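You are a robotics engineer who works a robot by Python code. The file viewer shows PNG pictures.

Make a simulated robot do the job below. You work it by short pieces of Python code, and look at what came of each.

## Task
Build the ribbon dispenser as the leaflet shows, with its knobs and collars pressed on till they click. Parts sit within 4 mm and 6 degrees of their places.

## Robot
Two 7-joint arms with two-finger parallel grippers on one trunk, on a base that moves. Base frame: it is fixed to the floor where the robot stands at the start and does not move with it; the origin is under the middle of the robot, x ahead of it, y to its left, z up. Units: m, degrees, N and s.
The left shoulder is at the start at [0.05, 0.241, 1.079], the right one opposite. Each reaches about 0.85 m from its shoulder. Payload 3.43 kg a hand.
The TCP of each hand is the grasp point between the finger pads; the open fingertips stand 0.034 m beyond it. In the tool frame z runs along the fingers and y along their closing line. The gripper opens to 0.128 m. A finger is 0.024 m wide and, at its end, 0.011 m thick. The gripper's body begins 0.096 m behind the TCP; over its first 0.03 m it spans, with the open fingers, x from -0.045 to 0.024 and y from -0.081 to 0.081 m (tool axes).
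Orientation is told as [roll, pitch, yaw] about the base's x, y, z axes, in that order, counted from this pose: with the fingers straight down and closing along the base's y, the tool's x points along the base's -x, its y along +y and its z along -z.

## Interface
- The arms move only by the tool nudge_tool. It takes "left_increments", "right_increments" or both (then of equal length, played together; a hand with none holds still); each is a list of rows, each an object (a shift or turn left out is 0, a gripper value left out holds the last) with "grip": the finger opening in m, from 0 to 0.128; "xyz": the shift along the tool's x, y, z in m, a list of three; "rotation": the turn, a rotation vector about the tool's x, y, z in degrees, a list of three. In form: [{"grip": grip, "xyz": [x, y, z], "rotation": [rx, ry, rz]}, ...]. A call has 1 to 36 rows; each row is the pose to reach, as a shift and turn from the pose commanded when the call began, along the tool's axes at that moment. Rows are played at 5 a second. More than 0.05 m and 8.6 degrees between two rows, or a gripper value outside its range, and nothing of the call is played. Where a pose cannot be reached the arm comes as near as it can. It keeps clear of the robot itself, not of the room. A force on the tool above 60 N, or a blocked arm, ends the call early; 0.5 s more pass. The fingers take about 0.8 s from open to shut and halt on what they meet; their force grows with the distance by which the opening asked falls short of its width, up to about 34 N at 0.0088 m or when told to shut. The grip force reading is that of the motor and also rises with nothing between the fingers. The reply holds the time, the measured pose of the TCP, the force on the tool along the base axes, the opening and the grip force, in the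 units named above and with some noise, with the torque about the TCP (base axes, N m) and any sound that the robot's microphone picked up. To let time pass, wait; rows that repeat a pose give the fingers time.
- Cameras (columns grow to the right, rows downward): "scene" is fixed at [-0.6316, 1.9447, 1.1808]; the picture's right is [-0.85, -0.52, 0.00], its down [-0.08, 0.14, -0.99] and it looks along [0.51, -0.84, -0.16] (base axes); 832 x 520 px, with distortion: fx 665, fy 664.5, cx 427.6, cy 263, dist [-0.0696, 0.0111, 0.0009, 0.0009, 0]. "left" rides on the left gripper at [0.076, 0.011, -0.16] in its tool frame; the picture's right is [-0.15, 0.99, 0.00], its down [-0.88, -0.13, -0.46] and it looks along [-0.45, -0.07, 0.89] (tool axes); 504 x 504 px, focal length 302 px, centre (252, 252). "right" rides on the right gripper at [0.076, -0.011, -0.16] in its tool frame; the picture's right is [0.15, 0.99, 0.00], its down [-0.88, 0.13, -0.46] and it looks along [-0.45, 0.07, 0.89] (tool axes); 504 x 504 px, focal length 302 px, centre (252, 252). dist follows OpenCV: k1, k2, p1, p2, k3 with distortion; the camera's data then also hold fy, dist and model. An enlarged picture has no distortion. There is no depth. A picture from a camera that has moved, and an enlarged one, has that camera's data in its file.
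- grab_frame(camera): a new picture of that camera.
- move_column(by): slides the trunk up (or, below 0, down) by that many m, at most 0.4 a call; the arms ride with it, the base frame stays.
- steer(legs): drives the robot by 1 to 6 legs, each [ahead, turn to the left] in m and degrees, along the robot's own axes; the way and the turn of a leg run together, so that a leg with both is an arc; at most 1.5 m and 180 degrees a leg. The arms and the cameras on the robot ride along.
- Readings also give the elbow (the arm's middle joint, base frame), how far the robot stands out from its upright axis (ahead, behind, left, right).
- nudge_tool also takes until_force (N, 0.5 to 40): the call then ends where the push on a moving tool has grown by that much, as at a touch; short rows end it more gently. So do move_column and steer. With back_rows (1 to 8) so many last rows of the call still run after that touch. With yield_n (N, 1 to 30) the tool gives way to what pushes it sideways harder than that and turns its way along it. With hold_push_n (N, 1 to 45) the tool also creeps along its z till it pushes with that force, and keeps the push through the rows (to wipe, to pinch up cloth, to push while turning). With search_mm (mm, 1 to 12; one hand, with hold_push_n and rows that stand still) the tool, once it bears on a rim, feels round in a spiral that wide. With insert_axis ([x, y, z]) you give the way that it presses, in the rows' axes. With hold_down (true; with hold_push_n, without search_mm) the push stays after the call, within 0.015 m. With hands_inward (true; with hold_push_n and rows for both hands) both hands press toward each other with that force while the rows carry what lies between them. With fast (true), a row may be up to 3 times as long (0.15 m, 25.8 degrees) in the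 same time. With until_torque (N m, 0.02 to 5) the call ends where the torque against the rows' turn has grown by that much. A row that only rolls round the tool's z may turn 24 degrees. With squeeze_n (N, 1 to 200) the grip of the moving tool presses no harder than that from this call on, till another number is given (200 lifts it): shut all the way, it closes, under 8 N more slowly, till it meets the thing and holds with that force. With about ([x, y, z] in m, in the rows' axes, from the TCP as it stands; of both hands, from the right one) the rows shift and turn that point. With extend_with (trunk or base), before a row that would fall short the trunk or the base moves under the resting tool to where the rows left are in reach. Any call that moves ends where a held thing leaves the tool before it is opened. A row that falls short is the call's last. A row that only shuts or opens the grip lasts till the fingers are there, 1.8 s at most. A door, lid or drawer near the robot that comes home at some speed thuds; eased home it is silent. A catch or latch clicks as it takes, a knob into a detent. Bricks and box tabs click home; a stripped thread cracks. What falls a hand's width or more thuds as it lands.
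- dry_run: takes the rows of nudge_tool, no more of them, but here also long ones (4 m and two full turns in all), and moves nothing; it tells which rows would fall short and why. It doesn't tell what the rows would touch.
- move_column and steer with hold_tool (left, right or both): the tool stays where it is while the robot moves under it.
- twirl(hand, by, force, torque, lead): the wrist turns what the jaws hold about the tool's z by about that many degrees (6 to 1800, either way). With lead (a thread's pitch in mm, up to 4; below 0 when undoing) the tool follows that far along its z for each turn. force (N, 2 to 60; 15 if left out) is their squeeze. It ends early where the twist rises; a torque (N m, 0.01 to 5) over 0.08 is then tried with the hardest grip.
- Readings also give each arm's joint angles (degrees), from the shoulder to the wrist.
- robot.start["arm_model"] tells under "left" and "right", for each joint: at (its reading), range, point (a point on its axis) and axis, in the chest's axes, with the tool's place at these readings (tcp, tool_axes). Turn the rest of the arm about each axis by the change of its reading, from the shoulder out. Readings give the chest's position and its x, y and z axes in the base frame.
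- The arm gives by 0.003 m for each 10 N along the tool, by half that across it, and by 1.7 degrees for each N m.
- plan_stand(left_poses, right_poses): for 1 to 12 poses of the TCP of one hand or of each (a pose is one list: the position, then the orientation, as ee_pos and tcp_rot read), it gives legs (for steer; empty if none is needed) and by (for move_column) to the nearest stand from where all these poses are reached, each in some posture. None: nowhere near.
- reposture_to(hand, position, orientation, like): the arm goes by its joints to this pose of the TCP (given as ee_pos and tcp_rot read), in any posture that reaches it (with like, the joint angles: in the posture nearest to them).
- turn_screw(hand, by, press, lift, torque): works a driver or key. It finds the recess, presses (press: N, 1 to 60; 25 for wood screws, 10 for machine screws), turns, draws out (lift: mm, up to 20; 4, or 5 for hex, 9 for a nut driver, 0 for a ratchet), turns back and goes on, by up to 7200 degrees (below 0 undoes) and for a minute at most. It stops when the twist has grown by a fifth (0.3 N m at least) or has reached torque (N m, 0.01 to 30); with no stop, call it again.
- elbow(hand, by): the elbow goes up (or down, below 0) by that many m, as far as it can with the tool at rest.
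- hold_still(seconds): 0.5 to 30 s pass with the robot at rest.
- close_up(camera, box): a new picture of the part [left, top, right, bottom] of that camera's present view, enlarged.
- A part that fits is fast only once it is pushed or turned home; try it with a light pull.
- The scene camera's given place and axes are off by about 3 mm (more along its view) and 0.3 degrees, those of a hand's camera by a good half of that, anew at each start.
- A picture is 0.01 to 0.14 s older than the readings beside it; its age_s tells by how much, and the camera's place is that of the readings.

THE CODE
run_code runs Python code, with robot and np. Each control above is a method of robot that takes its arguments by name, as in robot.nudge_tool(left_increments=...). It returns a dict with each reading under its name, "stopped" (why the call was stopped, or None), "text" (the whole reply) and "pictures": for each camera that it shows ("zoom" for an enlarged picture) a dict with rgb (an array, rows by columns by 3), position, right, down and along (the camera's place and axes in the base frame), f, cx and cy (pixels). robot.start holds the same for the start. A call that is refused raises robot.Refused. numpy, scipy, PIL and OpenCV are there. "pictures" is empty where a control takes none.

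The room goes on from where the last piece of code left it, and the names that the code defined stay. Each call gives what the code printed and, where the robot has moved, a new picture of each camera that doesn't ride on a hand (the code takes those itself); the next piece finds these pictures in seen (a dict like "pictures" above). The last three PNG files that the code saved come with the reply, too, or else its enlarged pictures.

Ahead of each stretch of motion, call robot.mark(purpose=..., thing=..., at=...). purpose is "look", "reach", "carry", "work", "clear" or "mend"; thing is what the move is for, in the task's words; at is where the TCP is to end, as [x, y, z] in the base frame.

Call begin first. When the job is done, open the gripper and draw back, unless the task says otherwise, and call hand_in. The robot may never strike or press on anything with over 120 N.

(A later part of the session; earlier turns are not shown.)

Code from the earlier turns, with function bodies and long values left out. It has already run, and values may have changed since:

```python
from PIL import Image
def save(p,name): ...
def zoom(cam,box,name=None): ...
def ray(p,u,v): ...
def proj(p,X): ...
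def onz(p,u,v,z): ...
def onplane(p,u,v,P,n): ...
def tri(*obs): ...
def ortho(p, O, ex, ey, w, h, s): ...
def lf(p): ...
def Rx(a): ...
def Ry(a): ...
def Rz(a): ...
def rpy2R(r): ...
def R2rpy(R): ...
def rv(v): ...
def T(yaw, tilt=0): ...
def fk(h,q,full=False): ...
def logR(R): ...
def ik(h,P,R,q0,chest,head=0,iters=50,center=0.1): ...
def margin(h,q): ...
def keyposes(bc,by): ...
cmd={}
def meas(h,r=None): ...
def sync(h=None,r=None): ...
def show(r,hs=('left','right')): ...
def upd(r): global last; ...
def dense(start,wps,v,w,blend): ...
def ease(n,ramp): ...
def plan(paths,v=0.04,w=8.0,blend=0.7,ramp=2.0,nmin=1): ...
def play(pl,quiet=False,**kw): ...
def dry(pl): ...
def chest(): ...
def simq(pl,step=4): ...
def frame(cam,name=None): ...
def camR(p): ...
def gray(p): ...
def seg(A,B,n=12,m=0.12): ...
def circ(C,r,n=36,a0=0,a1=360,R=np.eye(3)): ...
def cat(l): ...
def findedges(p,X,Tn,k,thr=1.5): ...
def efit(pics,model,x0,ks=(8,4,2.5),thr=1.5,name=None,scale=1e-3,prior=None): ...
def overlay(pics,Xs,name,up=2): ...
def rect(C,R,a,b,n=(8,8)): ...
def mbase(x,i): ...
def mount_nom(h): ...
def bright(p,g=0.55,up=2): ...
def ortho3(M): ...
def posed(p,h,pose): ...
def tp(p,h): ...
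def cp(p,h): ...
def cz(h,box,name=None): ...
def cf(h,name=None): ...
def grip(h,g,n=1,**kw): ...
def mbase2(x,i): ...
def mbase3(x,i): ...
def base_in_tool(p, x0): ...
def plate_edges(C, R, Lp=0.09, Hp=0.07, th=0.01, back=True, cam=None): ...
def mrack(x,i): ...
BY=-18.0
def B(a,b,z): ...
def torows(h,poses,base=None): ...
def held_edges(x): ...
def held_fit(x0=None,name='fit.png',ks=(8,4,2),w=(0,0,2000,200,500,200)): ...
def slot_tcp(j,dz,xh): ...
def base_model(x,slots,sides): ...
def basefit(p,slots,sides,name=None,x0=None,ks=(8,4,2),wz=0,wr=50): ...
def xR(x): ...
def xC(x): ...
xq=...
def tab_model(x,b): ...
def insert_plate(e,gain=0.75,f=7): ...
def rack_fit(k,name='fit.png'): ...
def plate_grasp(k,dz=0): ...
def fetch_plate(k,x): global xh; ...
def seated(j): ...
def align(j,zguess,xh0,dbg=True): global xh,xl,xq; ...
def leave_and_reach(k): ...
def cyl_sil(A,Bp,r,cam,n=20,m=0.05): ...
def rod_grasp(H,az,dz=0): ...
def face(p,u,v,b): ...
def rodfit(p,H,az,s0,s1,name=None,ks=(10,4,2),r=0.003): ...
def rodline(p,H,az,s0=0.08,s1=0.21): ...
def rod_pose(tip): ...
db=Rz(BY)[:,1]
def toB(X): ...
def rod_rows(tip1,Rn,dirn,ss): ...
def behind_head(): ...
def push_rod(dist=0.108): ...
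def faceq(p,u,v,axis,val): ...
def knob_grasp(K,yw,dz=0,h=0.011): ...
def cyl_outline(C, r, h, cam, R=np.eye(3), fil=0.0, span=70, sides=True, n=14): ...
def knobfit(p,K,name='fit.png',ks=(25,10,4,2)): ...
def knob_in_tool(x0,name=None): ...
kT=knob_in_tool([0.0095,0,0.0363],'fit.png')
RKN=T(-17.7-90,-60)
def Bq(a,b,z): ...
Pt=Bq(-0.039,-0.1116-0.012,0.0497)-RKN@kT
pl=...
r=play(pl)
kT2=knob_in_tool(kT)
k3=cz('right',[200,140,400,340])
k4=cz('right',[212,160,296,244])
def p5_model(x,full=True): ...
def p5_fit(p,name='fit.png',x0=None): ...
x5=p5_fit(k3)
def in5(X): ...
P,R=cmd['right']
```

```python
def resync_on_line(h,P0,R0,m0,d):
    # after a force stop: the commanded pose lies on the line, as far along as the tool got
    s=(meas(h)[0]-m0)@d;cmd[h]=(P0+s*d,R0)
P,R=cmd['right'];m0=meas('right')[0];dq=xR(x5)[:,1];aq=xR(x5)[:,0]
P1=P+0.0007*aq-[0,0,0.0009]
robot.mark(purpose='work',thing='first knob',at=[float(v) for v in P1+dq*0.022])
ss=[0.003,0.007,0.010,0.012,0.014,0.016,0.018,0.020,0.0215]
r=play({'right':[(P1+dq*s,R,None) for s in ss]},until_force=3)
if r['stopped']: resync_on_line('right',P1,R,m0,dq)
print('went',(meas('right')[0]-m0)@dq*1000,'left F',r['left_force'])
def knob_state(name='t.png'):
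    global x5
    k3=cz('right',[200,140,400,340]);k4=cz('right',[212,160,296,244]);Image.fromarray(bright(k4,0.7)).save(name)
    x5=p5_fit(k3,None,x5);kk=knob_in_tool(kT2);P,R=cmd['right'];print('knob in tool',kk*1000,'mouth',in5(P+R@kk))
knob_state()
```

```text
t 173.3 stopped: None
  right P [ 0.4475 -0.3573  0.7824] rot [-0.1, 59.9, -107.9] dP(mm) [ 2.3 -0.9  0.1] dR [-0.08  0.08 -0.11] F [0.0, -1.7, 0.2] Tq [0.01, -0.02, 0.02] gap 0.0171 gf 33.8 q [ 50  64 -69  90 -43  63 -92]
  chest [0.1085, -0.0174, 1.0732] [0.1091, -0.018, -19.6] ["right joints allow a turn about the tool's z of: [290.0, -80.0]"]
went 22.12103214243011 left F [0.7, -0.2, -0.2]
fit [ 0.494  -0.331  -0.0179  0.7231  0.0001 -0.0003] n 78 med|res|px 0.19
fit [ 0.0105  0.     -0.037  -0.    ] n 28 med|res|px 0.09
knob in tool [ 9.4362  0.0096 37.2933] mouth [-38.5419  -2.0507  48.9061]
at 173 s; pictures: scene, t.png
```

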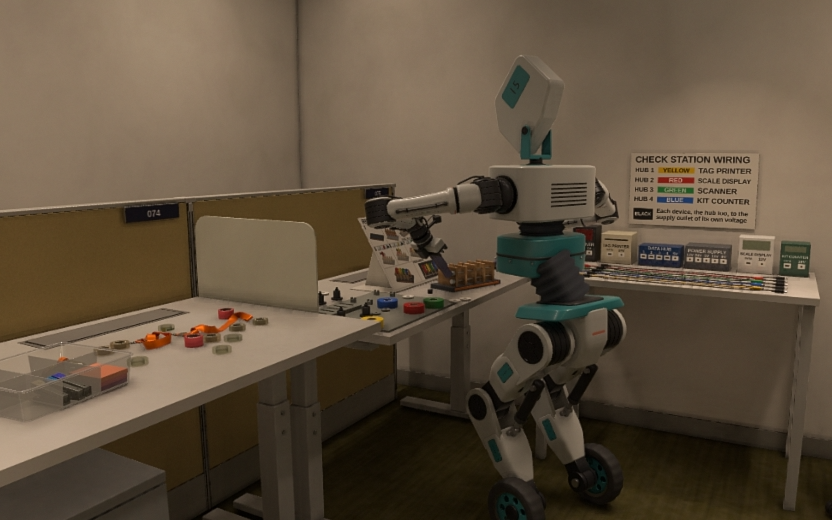

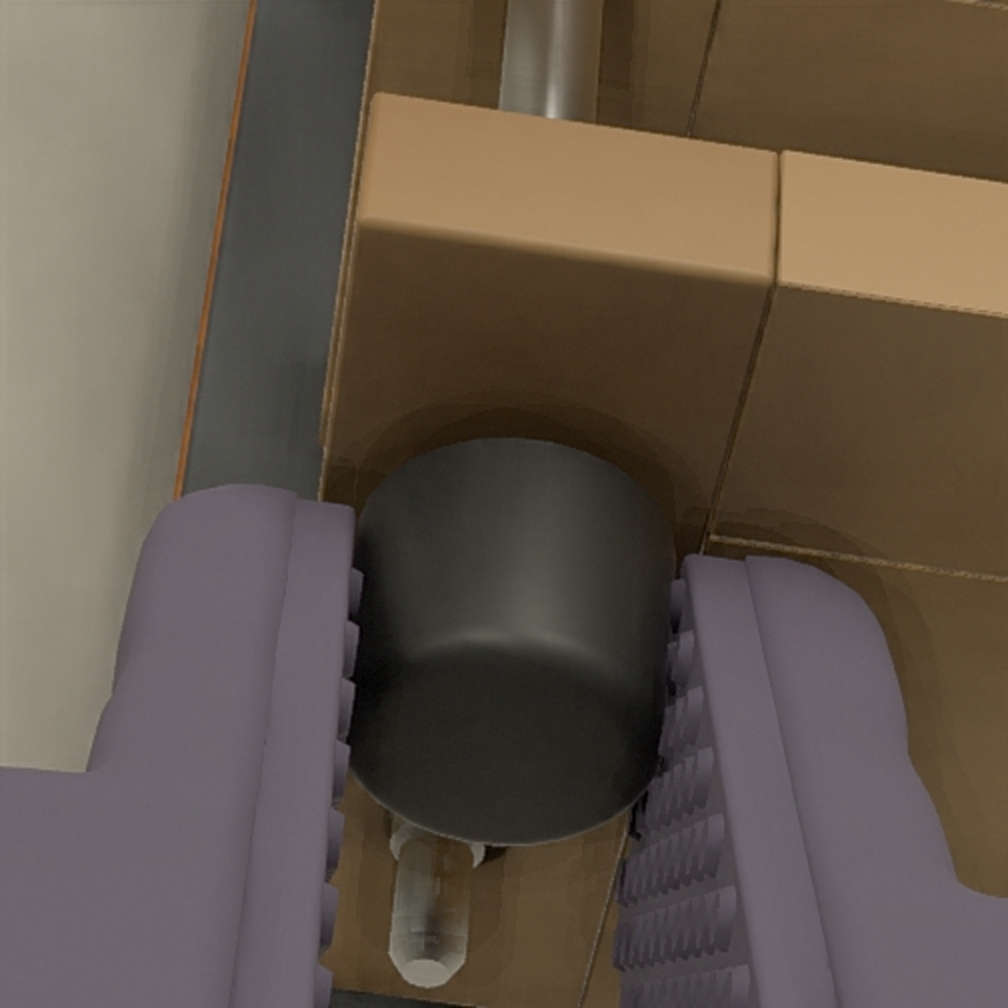

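```python
def extra(r):
    std=('time','left_','right_','trunk travel','robot x','stands out','chest','left joints','right joints')
    return [l for l in r['text'].split('\n') if not l.startswith(std)]
def squeeze(dl,dr,n=2):
    Pl,Rl=cmd['left'];Pr,Rr=cmd['right']
    vl=(-db-[0,0,0.3])*dl;vr=(db-[0,0,0.22])*dr
    r=play({'left':[(Pl+vl*(i+1)/n,Rl,None) for i in range(n)],'right':[(Pr+vr*(i+1)/n,Rr,None) for i in range(n)]},quiet=True)
    print('F left (a,b,z)',np.round(Rz(-BY)@r['left_force'],1),'right',np.round(Rz(-BY)@r['right_force'],1),'b pos',np.round(toB(meas('left')[0]),1),np.round(toB(meas('right')[0]),1),extra(r))
    return r
PL0,PR0=cmd['left'],cmd['right']
for i in range(3):
    r=squeeze(0.002,0.002)
    if extra(r) or r['stopped']: break
knob_state()
s6=zoom('scene',[432,255,502,299],'s.png')
```

```text
F left (a,b,z) [-1.   5.1  0.8] right [-0.  -4.2 -0.1] b pos [-43.1 145.4  66.8] [ -39.4 -135.9   58.6] ['heard: snap']
fit [ 0.4943 -0.3304 -0.0179  0.7227  0.0002 -0.0003] n 76 med|res|px 0.2
fit [ 0.0105 -0.     -0.037  -0.    ] n 27 med|res|px 0.16
knob in tool [ 9.4207 -0.0075 37.3165] mouth [-38.6254  -0.646   48.8285]
at 174 s; pictures: scene, t.png, s.png
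```

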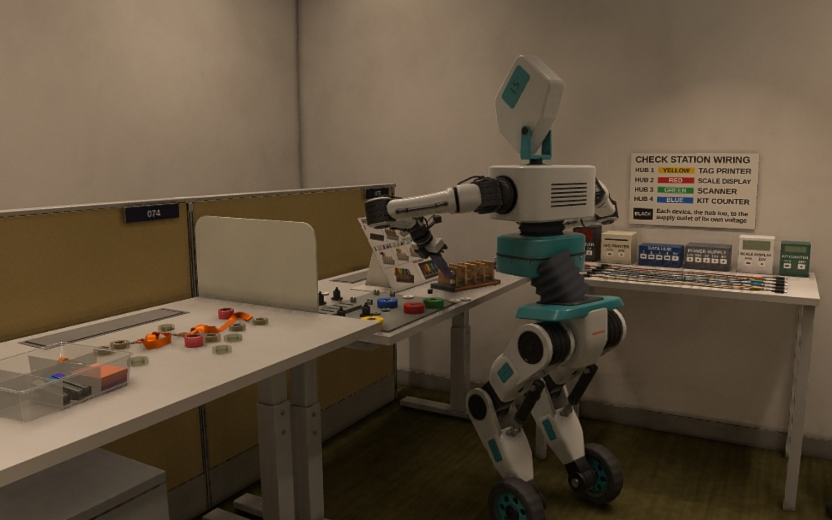

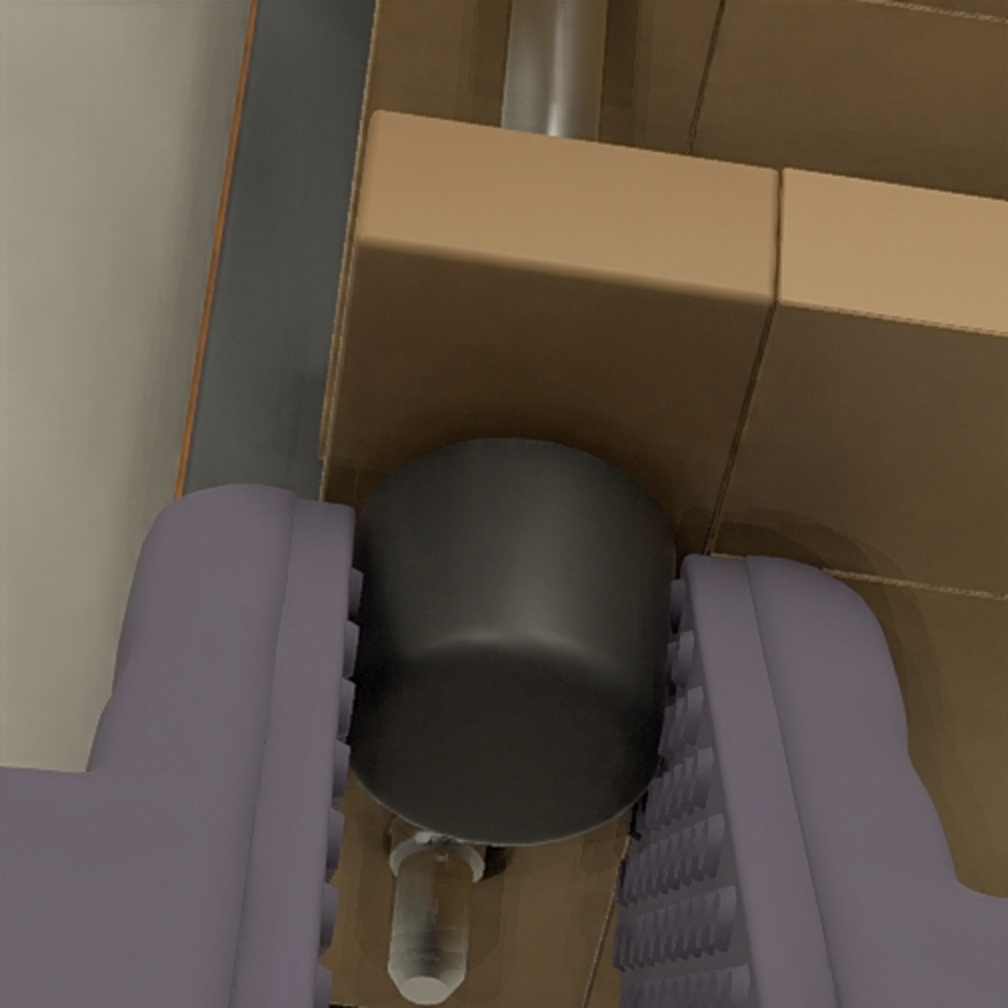

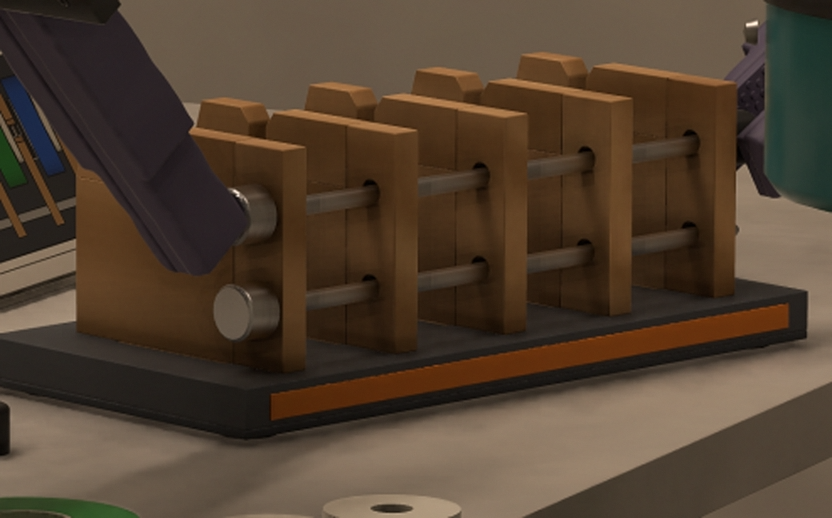

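```python
Pl,Rl=cmd['left'];Pr,Rr=cmd['right'];m0=meas('right')[0]
robot.mark(purpose='work',thing='first knob (light pull)',at=[float(v) for v in Pr-db*0.007])
ss=[0.001,0.0025,0.004,0.0055,0.007,0.008]
r=play({'left':[(Pl+db*min(s*1.5,0.006),Rl,None) for s in ss],'right':[(Pr-db*s,Rr,None) for s in ss]},until_force=8)
print('F right',np.round(Rz(-BY)@r['right_force'],1),'went',(meas('right')[0]-m0)@db*1000)
s6=zoom('scene',[432,255,502,299],'s.png')
k4=cz('right',[212,160,296,244]);Image.fromarray(bright(k4,0.7)).save('t.png')
```

```text
t 175.5 stopped: None
  left P [ 0.5332 -0.085   0.7906] rot [0.0, 40.2, 72.4] dP(mm) [-0.3  0.   1.1] dR [ 0.14 -0.05 -0.  ] F [0.2, 0.6, -0.9] Tq [-0.01, -0.03, -0.01] gap 0.0 gf 26.3 q [ 76  53 -92 111 -78  47 -41]
  right P [ 0.4432 -0.3612  0.7813] rot [-0.1, 60.1, -107.9] dP(mm) [-0.1  0.9 -0.5] dR [ 0.11  0.02 -0.11] F [0.5, 1.3, -0.2] Tq [0.08, -0.04, -0.03] gap 0.0171 gf 33.9 q [ 50  64 -68  90 -43  64 -93]
  chest [0.1085, -0.0172, 1.0732] [0.1091, -0.018, -19.6] ["left joints allow a turn about the tool's z of: [130.0, -250.0]", "right joints allow a turn about the tool's z of: [290.0, -80.0]"]
F right [ 0.1  1.4 -0.2] went -5.099696888238378
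at 176 s; pictures: scene, s.png, t.png
```

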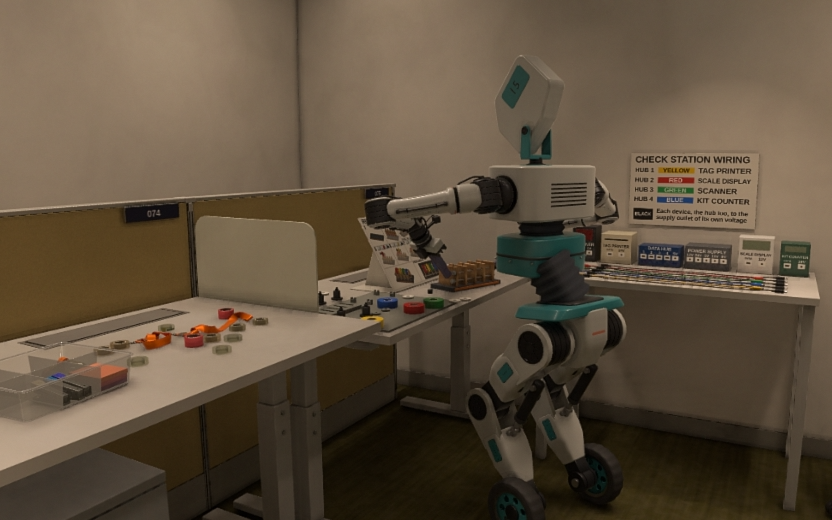

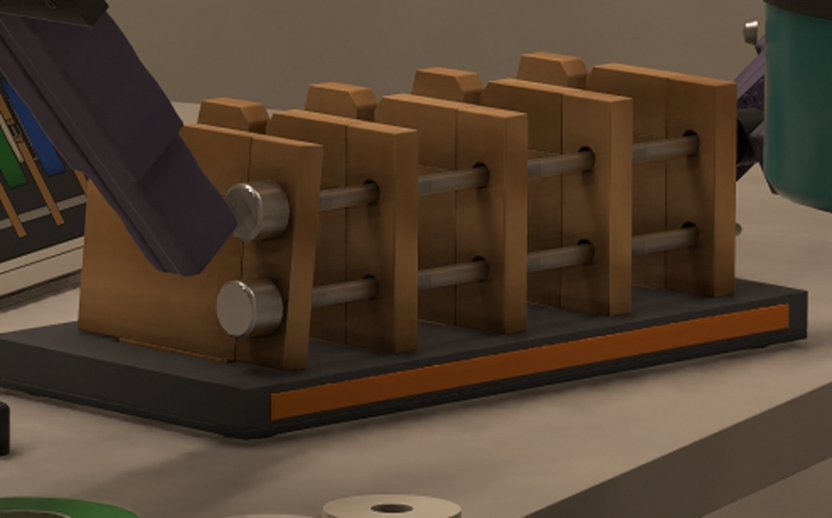

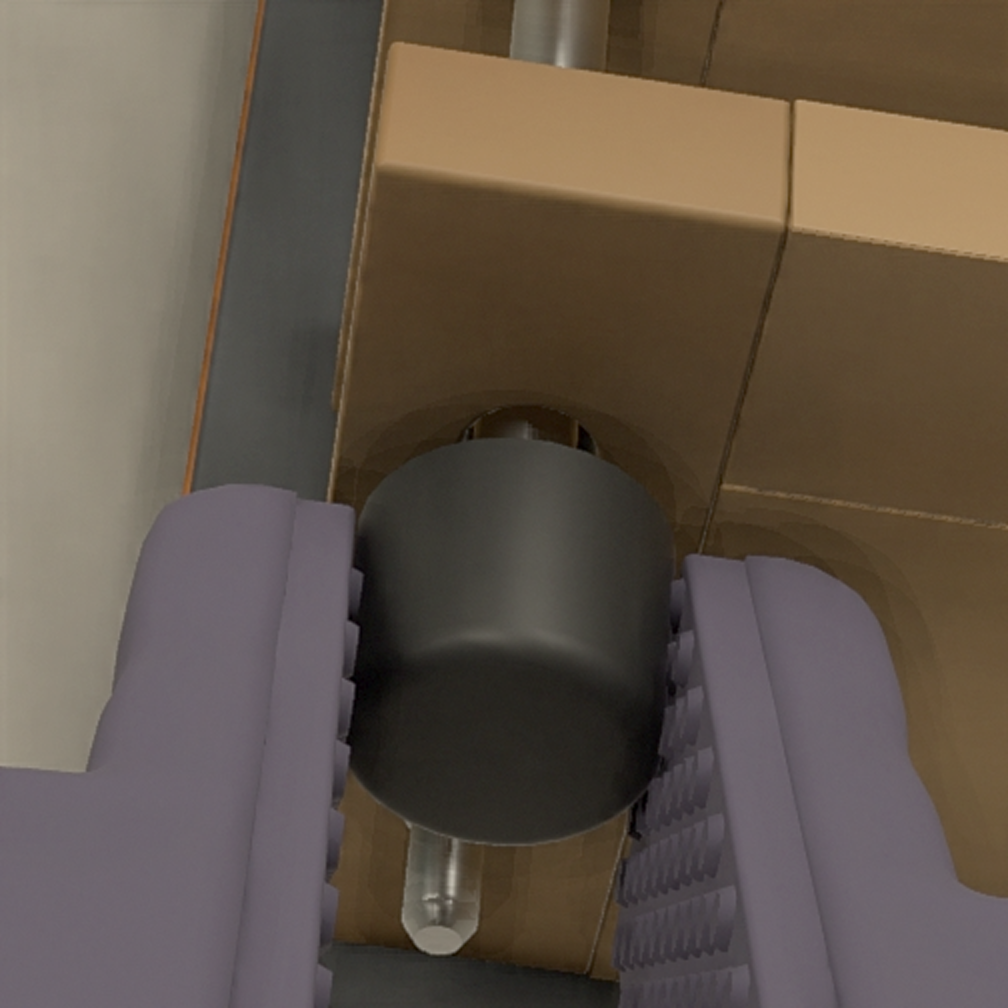

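```python
Pl,Rl=cmd['left'];Pn=Pr-db*0.0005
r=play({'right':[(Pn-db*s,Rr,None) for s in (0.005,0.002,0)]},quiet=True)
knob_state('t0.png')
robot.mark(purpose='clear',thing='first knob',at=[float(v) for v in Pn-db*0.03])
r=grip('right',0.034,quiet=True)
K2=np.array([0.569,-0.052]);YK=-5;ZT=0.705
Pg,Rg_=knob_grasp(K2,YK,0.026)
pl=plan({'right':[(Pn-db*0.022+[0,0,0.006],Rr,None,0.012),([0.43,-0.385,0.85],T(-92,-42)),([0.47,-0.23,0.865],T(-40,5)),(Pg+[-0.008,-0.012,0.07],Rg_),(Pg,Rg_,None,0.02)],
         'left':[(Pl+db*0.03+[0,0,0.005],Rl,None,0.02),([0.60,0.14,0.82],Rl),([0.601,0.143,0.82],Rl,None,0.0003)]})
r=dry(pl)
s6=zoom('scene',[432,255,502,299],'s.png')
```

```text
fit [ 0.4931 -0.331  -0.0172  0.7235 -0.0039  0.0002] n 72 med|res|px 0.17
fit [ 0.0104 -0.     -0.037  -0.    ] n 29 med|res|px 0.17
knob in tool [ 9.4559 -0.0125 37.2361] mouth [-38.1737  -3.2054  47.6852]
25 rows; every row is in reach
at 177 s; pictures: scene, t0.png, s.png
```

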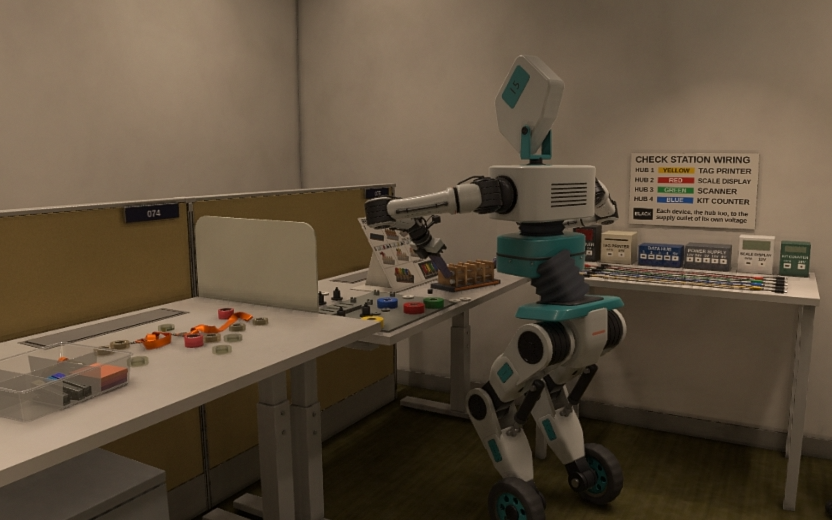

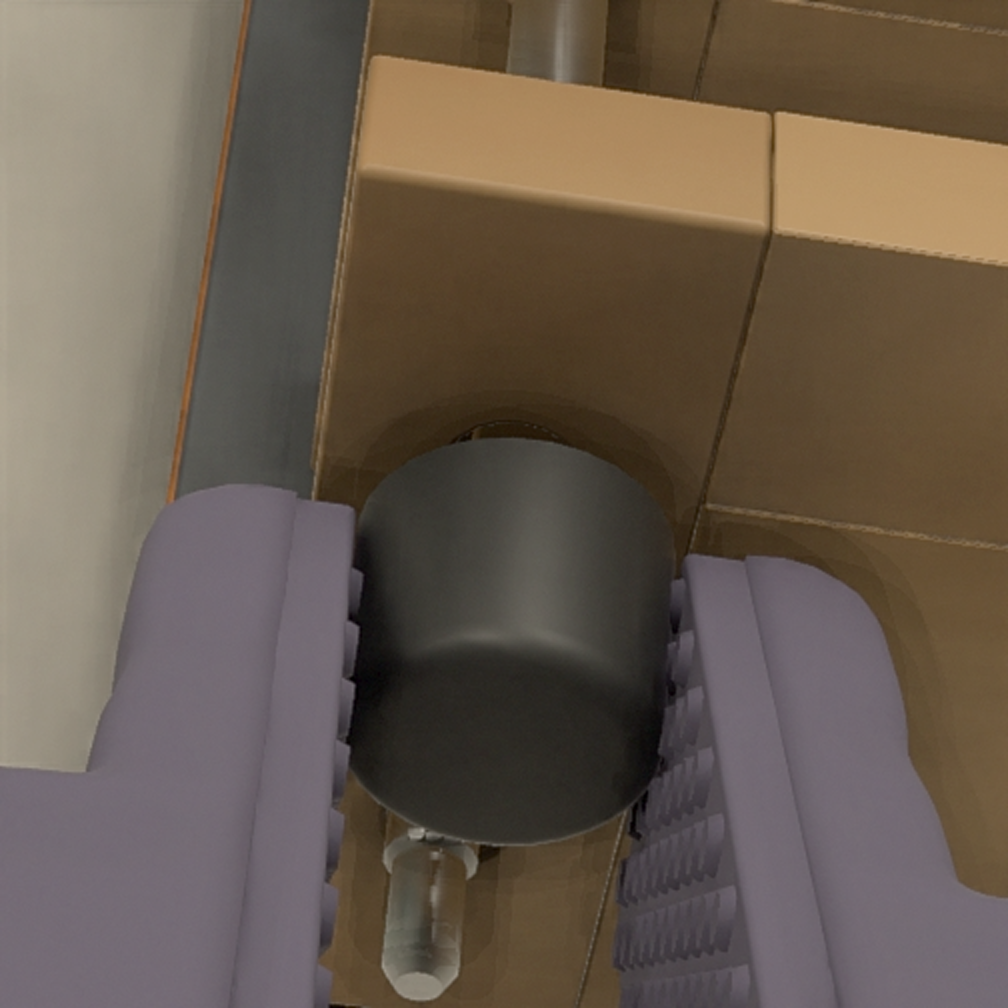

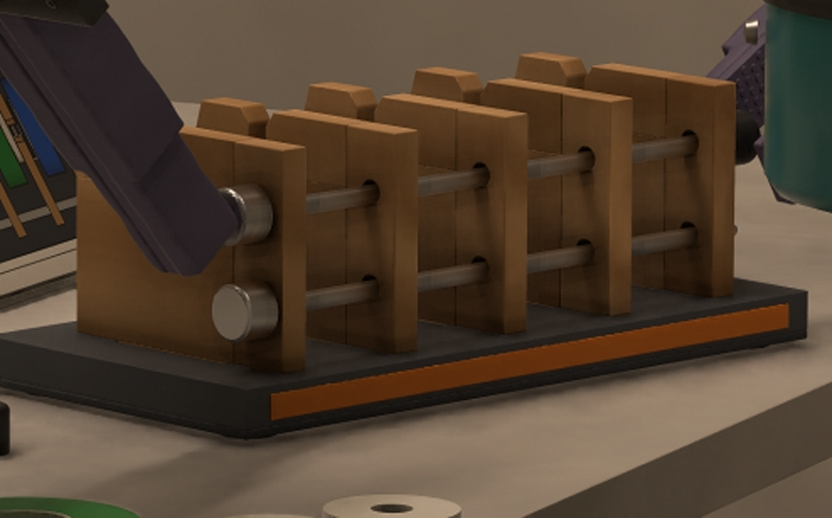

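```python
robot.mark(purpose='reach',thing='second knob',at=[float(v) for v in knob_grasp(K2,YK)[0]])
r=play(pl)
k1=cz('right',[216,140,300,224])
xk=knobfit(k1,K2,ks=(40,20,8,4,2))
s6=zoom('scene',[425,250,505,300],'s.png')
```

```text
t 182.5 stopped: None
  right P [ 0.5598 -0.0515  0.7678] rot [0.0, -30.0, -5.0] dP(mm) [ 1.8 -0.5 -0.6] dR [0. 0. 0.] F [-0.2, -0.4, -0.8] Tq [-0.01, -0.03, 0.01] gap 0.0339 gf 0.1 q [  83   -4 -102   95 -128   78  -88]
  left P [0.6009 0.1424 0.8204] rot [0.0, 40.2, 72.4] dP(mm) [-0.1 -0.6  0.4] dR [ 0.14 -0.05 -0.  ] F [-0.4, -0.4, 0.2] Tq [-0.01, 0.04, 0.03] gap 0.0 gf 26.6 q [ 72  81 -82  99 -54  69 -81]
  chest [0.1091, -0.0181, 1.0724] [0.1091, -0.018, -19.6] ["left joints allow a turn about the tool's z of: [90.0, -250.0]", "right joints allow a turn about the tool's z of: [290.0, -100.0]"]
fit [ 0.5715 -0.0525  0.7051] n 40 med|res|px 0.13
at 183 s; pictures: scene, fit.png, s.png
```

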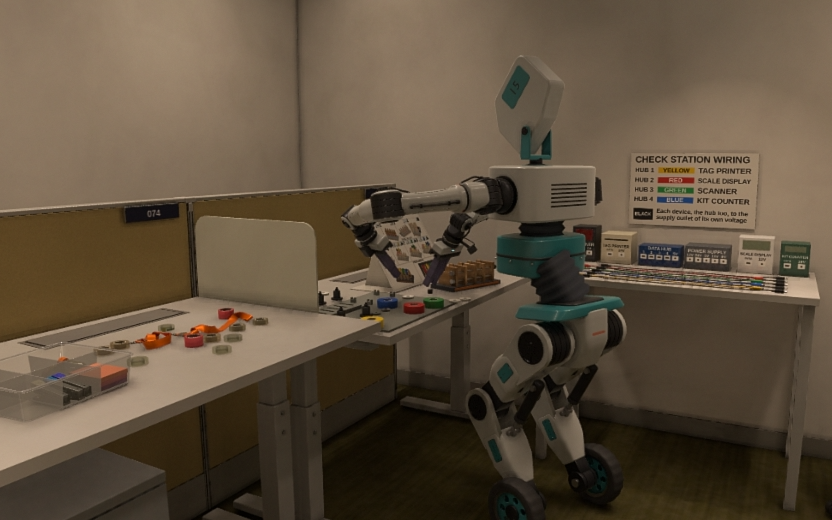

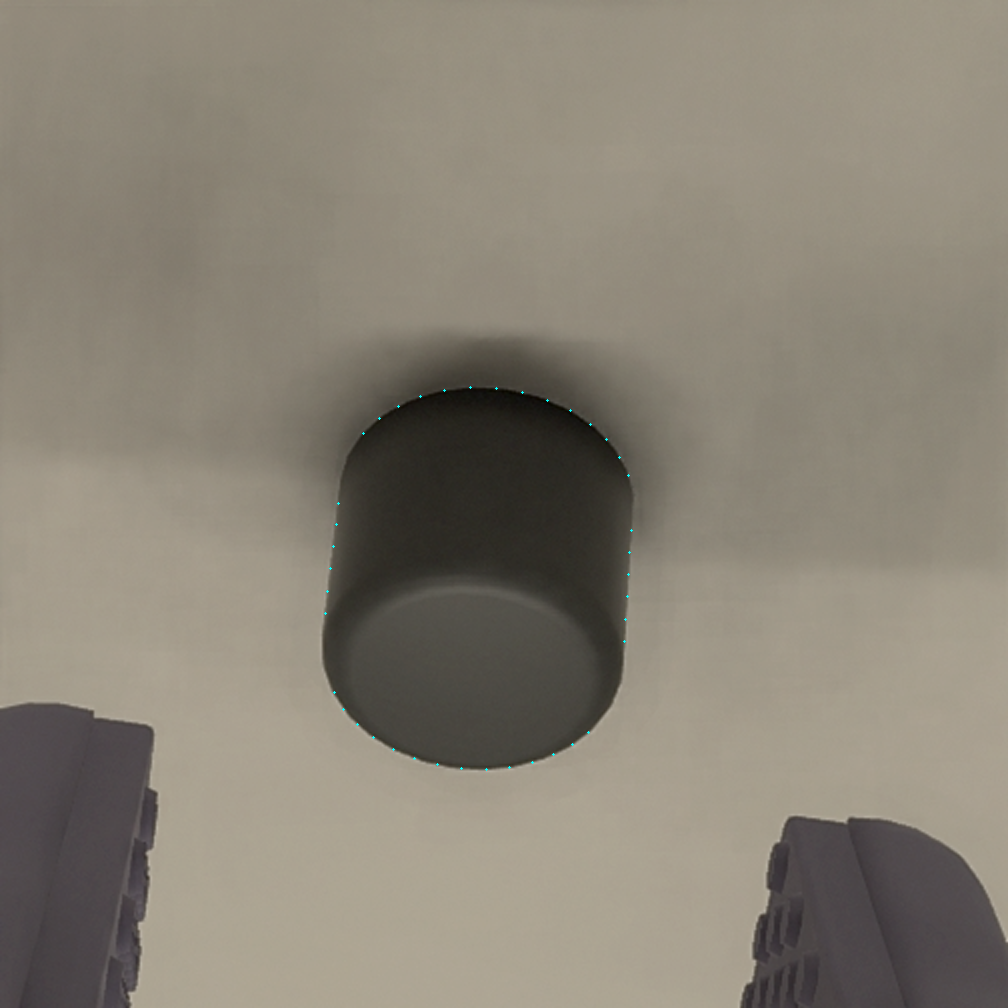

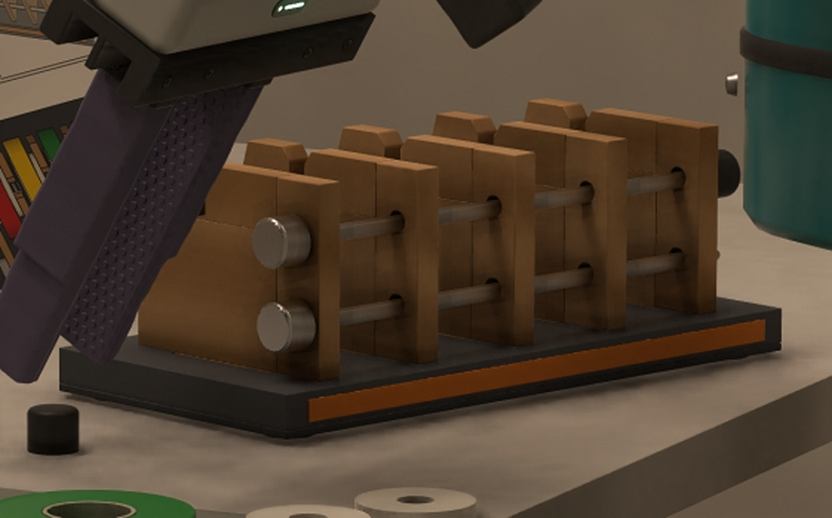

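```python
Pg,Rg_=knob_grasp(xk[:2],YK,-0.001,h=0.0112)
r=play(plan({'right':[(Pg,Rg_)]},v=0.005,ramp=1),until_force=2.5)
k2=cz('right',[210,180,294,264]);xk2=knobfit(k2,xk[:2],None)
kT=cmd['right'][1].T@(xk2-cmd['right'][0]);print('knob foot in tool',kT*1000)
if not r['stopped'] and abs(kT[1])<0.002 and abs(kT[0]-0.0085)<0.003:
    r=grip('right',0.0)
    kT=knob_in_tool(kT,'fit.png');print(kT*1000)
    P,R=cmd['right'];x5=np.array([0.4942,-0.3313,-0.0178,0.7231,0,0])
    Pt=xC(x5)+xR(x5)@[-0.0391,-0.0235,0.0197]-RKN@kT
    Pl,Rl=cmd['left'];PlT=PL0[0]-[0,0,0.030]+db*0.004
    pl=plan({'right':[(P+[0,0,0.03],R,None,0.015),(P+[-0.01,-0.012,0.095],R),([0.47,-0.23,0.865],T(-40,5)),([0.425,-0.385,0.85],T(-92,-42)),(Pt-db*0.035+[0,0,0.02],RKN),(Pt-db*0.015,RKN,None,0.015),(Pt,RKN,None,0.008)],
             'left':[(Pl+[0,-0.002,0],Rl,None,0.0002),(PlT+db*0.05+[0,0,0.012],Rl,None,0.02),(PlT+db*0.015,Rl,None,0.012),(PlT,Rl,None,0.006)]})
    r=dry(pl)
```

```text
t 184.2 stopped: None
  right P [ 0.5624 -0.053   0.741 ] rot [0.1, -30.0, -5.0] dP(mm) [ 2.  -1.5 -0.4] dR [ 0.09 -0.01  0.05] F [-0.2, 0.4, 0.8] Tq [-0.01, 0.03, -0.02] gap 0.0339 gf 0.0 q [  81   -4 -105   93 -131   76  -88]
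  chest [0.1091, -0.0181, 1.0724] [0.1091, -0.018, -19.6] ["right joints allow a turn about the tool's z of: [290.0, -100.0]"]
fit [ 0.5712 -0.0529  0.7053] n 40 med|res|px 0.12
knob foot in tool [ 8.6635 -0.4625 36.7198]
t 185.0 stopped: None
  right P [ 0.5623 -0.0532  0.741 ] rot [0.1, -30.0, -5.0] dP(mm) [ 1.9 -1.7 -0.4] dR [ 0.09 -0.01  0.05] F [0.3, 0.0, 0.9] Tq [0.01, -0.01, 0.01] gap 0.0167 gf 34.3 q [  81   -4 -105   93 -131   76  -88]
  chest [0.1091, -0.0181, 1.0724] [0.1091, -0.018, -19.6] ["right joints allow a turn about the tool's z of: [290.0, -100.0]"]
fit [ 0.0109 -0.0001 -0.0362 -0.    ] n 30 med|res|px 0.07
[ 8.6455 -0.0801 36.7558]
28 rows; every row is in reach
at 185 s; pictures: scene, fit.png
```

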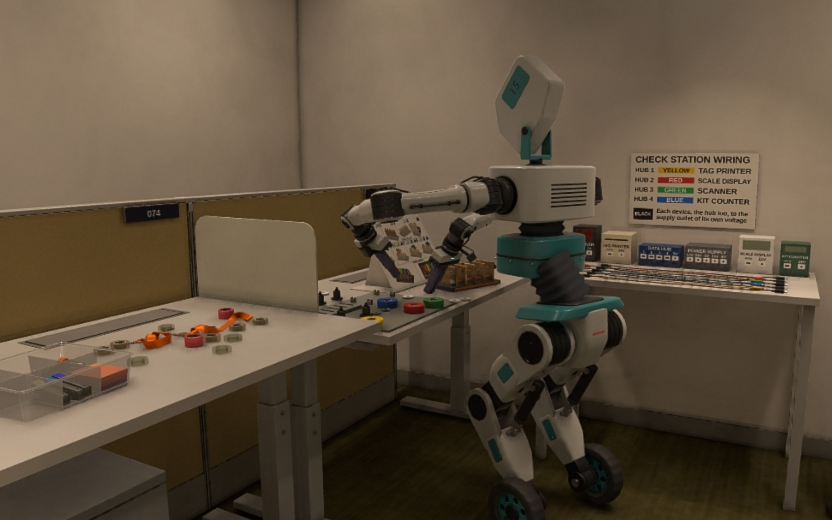

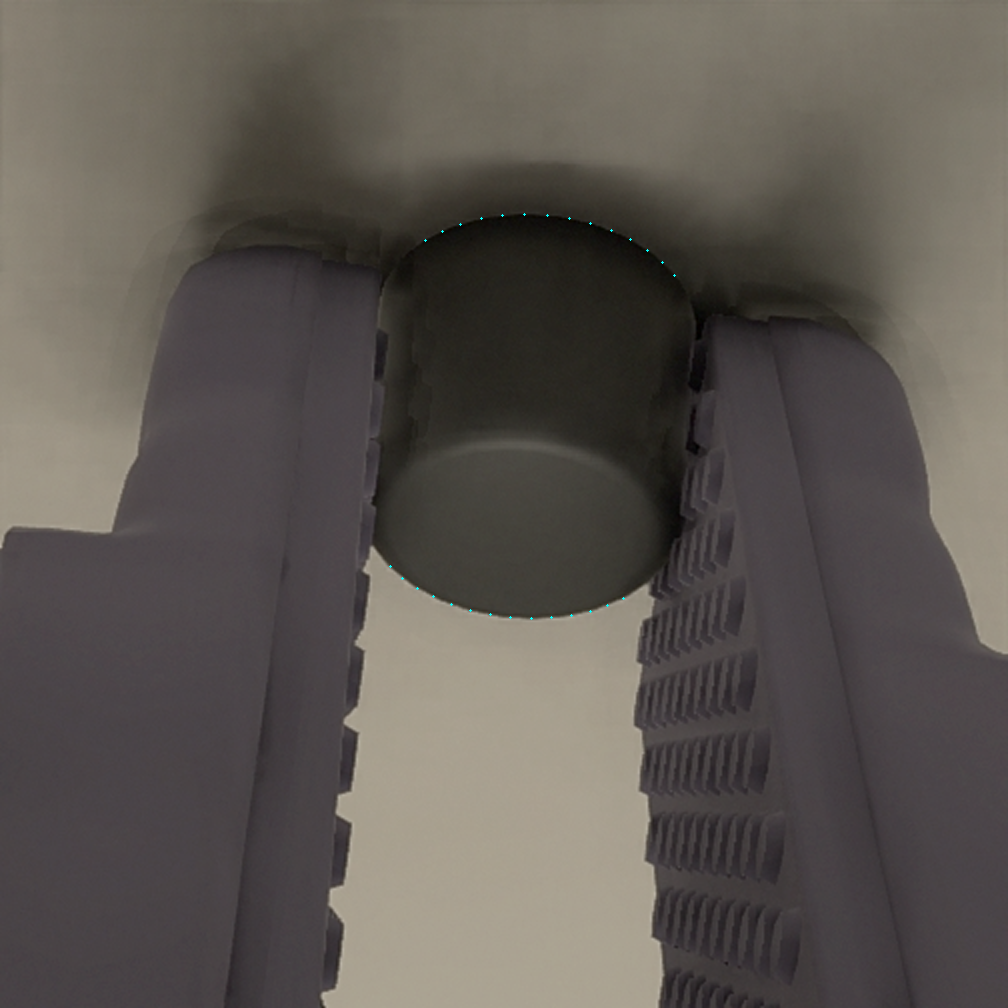

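```python
print(min(np.linalg.norm(a[0]-b[0]) for a,b in zip(pl['left'],pl['right'])))
robot.mark(purpose='carry',thing='second knob',at=[float(v) for v in Pt+db*0.022])
r=play(pl)
kT2=knob_in_tool(kT);print(kT2*1000)
k3=cz('right',[200,80,410,290]);k4=cz('right',[212,160,296,244])
Image.fromarray(bright(k4,0.7)).save('t.png')
x5=p5_fit(k3,'fit.png',x5)
P,R=cmd['right'];print('knob mouth',in5(P+R@kT),in5(P+R@kT2),'axis',xR(x5).T@R@[0.5,0,0.866])
s6=zoom('scene',[432,255,502,299],'s.png')
```

```text
0.20523414436356846
t 190.9 stopped: None
  right P [ 0.4415 -0.3775  0.7516] rot [0.0, 59.8, -107.8] dP(mm) [ 2.6 -1.3 -2.1] dR [-0.19  0.06 -0.1 ] F [-0.6, 0.3, -0.4] Tq [-0.03, -0.01, -0.03] gap 0.0165 gf 33.9 q [ 48  63 -69  85 -42  65 -98]
  left P [ 0.5325 -0.0841  0.7615] rot [0.0, 40.2, 72.4] dP(mm) [-1.   0.9  1.4] dR [ 0.14 -0.05 -0.  ] F [0.5, 0.6, 0.9] Tq [0.03, -0.02, 0.03] gap 0.0 gf 26.2 q [ 73  52 -94 109 -79  44 -43]
  chest [0.1085, -0.0188, 1.0708] [0.1091, -0.018, -19.6] ["left joints allow a turn about the tool's z of: [130.0, -260.0]", "right joints allow a turn about the tool's z of: [300.0, -80.0]"]
fit [ 0.0101 -0.0001 -0.0355 -0.0002] n 30 med|res|px 0.15
[ 8.9761 -0.1352 35.8312]
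fit [ 0.4933 -0.3318 -0.0174  0.7242  0.0001  0.0001] n 82 med|res|px 0.25
knob mouth [-38.6632 -22.3907  18.5436] [-38.7239 -23.0241  19.2935] axis [ 0.006   1.     -0.0022]
at 191 s; pictures: scene, t.png, fit.png, s.png
```

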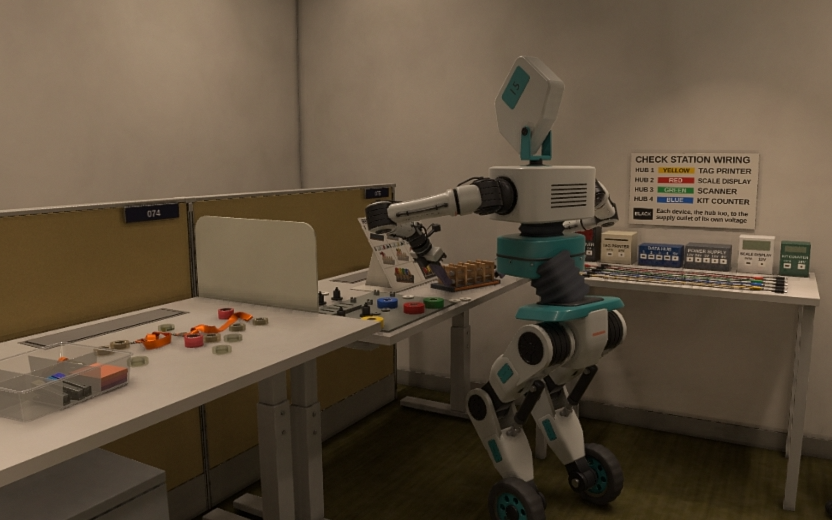

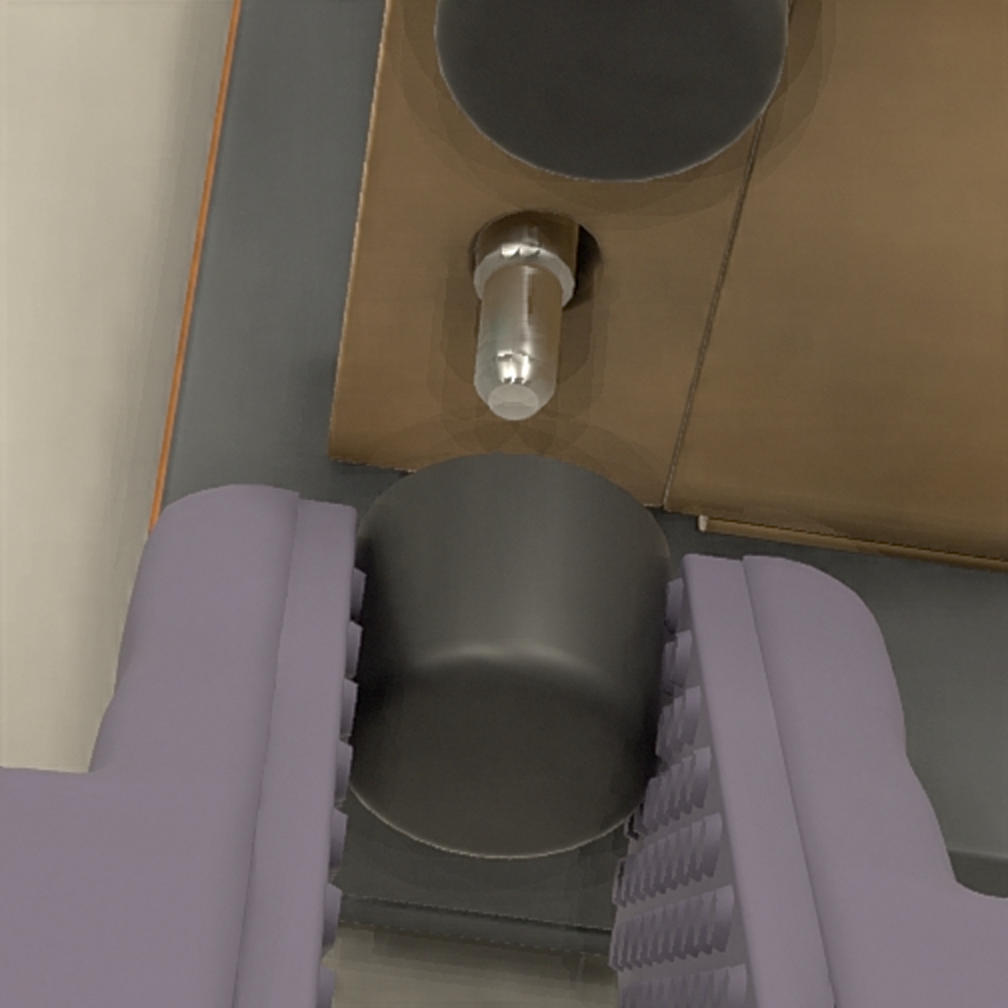

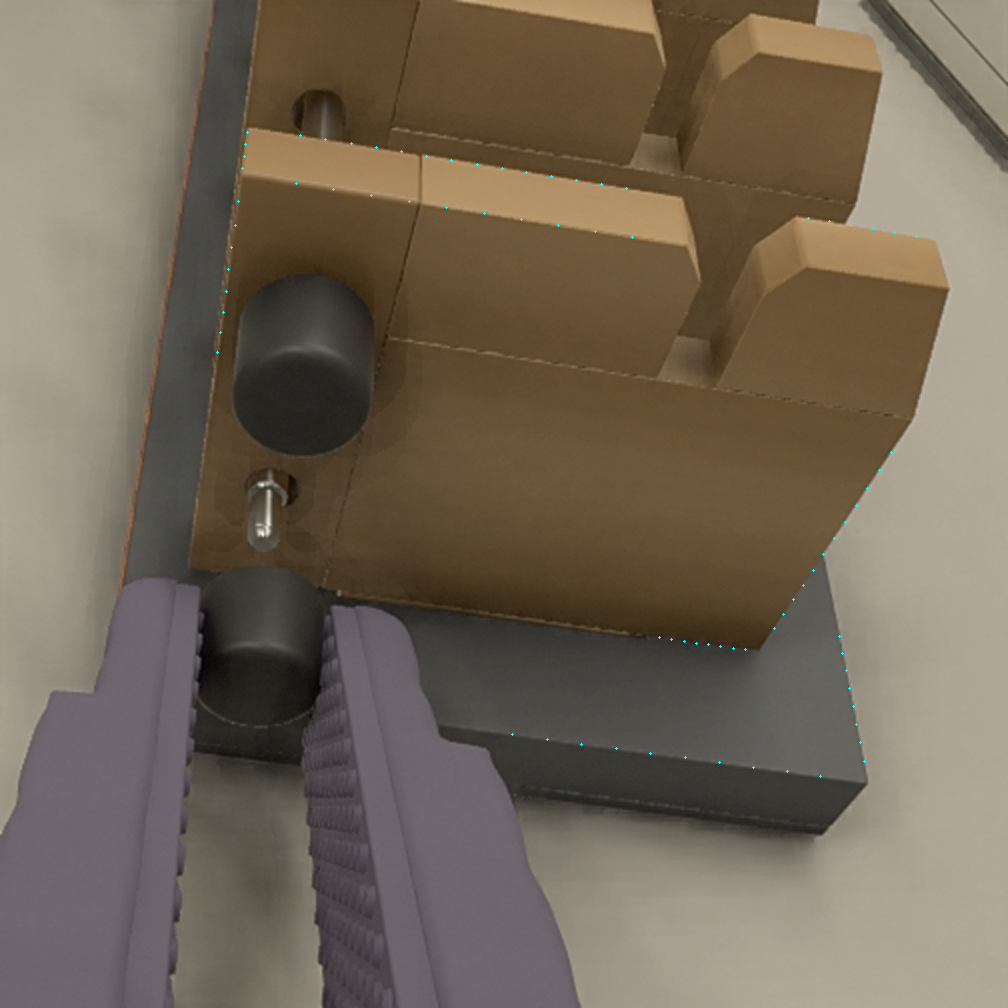

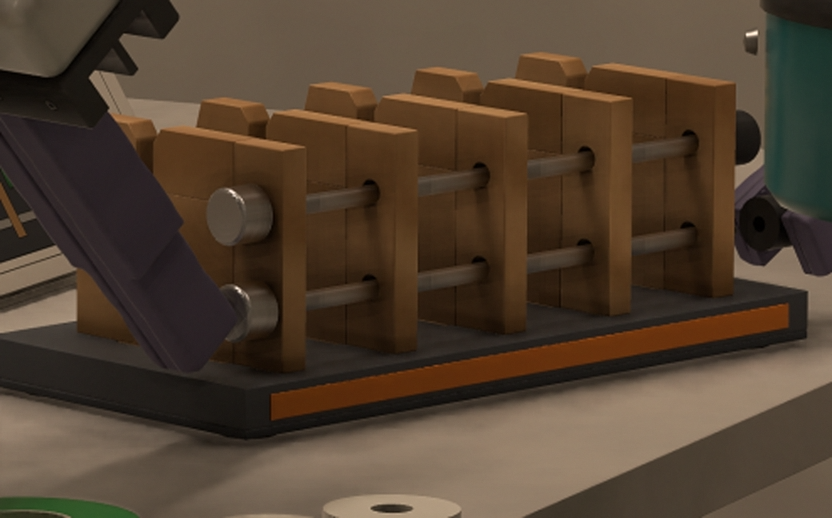

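```python
tipx=in5(onplane(k4,513/2,402/2,xC(x5)+xR(x5)@[0,0,0.0193],xR(x5)[:,2]));print('tip',tipx)
P,R=cmd['right'];Pl,Rl=cmd['left'];dq=Rz(-17.7)[:,1];aq=Rz(-17.7)[:,0]
P1=P+((tipx[0]+38.7)/1000)*aq
robot.mark(purpose='work',thing='second knob',at=[float(v) for v in P1+dq*0.022])
ss=[0.003,0.007,0.010,0.012,0.014,0.016,0.018,0.0195,0.0207]
r=play({'right':[(P1+dq*s,R,None) for s in ss],'left':[(Pl-db*min(0.004,0.0015*(i+1)),Rl,None) for i in range(len(ss))]},until_force=4)
print(extra(r))
if not r['stopped']:
    for i in range(3):
        r=squeeze(0.002,0.002)
        if extra(r) or r['stopped']: break
k3=cz('right',[200,80,410,290]);x5=p5_fit(k3,'fit.png',x5);P,R=cmd['right'];print('knob mouth',in5(P+R@kT),in5(P+R@kT2))
s6=zoom('scene',[432,255,502,299],'s.png')
```

```text
tip [-39.4617 -10.7013  19.3   ]
t 193.1 stopped: None
  right P [ 0.4454 -0.358   0.7522] rot [0.0, 59.8, -107.8] dP(mm) [ 1.  -1.8 -1.5] dR [-0.19  0.06 -0.1 ] F [-0.2, -1.8, -0.2] Tq [0.0, 0.02, 0.02] gap 0.0165 gf 34.1 q [ 49  63 -71  87 -42  62 -96]
  left P [ 0.53   -0.0866  0.7607] rot [0.0, 40.2, 72.4] dP(mm) [-2.3  2.2  0.6] dR [ 0.14 -0.05 -0.  ] F [0.6, -0.1, 0.8] Tq [0.04, 0.0, 0.0] gap 0.0 gf 26.1 q [ 73  52 -94 109 -79  44 -42]
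  chest [0.1092, -0.0195, 1.0712] [0.1091, -0.018, -19.6] ["left joints allow a turn about the tool's z of: [130.0, -260.0]", "right joints allow a turn about the tool's z of: [300.0, -80.0]"]
[]
F left (a,b,z) [0.3 3.2 0.6] right [ 0.1 -3.6  0.1] b pos [-42.9 146.2  37.9] [ -40.6 -136.2   30.4] ['heard: snap']
fit [ 0.4936 -0.3303 -0.0175  0.7236  0.0001  0.0001] n 81 med|res|px 0.27
knob mouth [-39.0249  -1.2762  18.7584] [-39.0833  -1.9097  19.5084]
at 194 s; pictures: scene, fit.png, s.png
```

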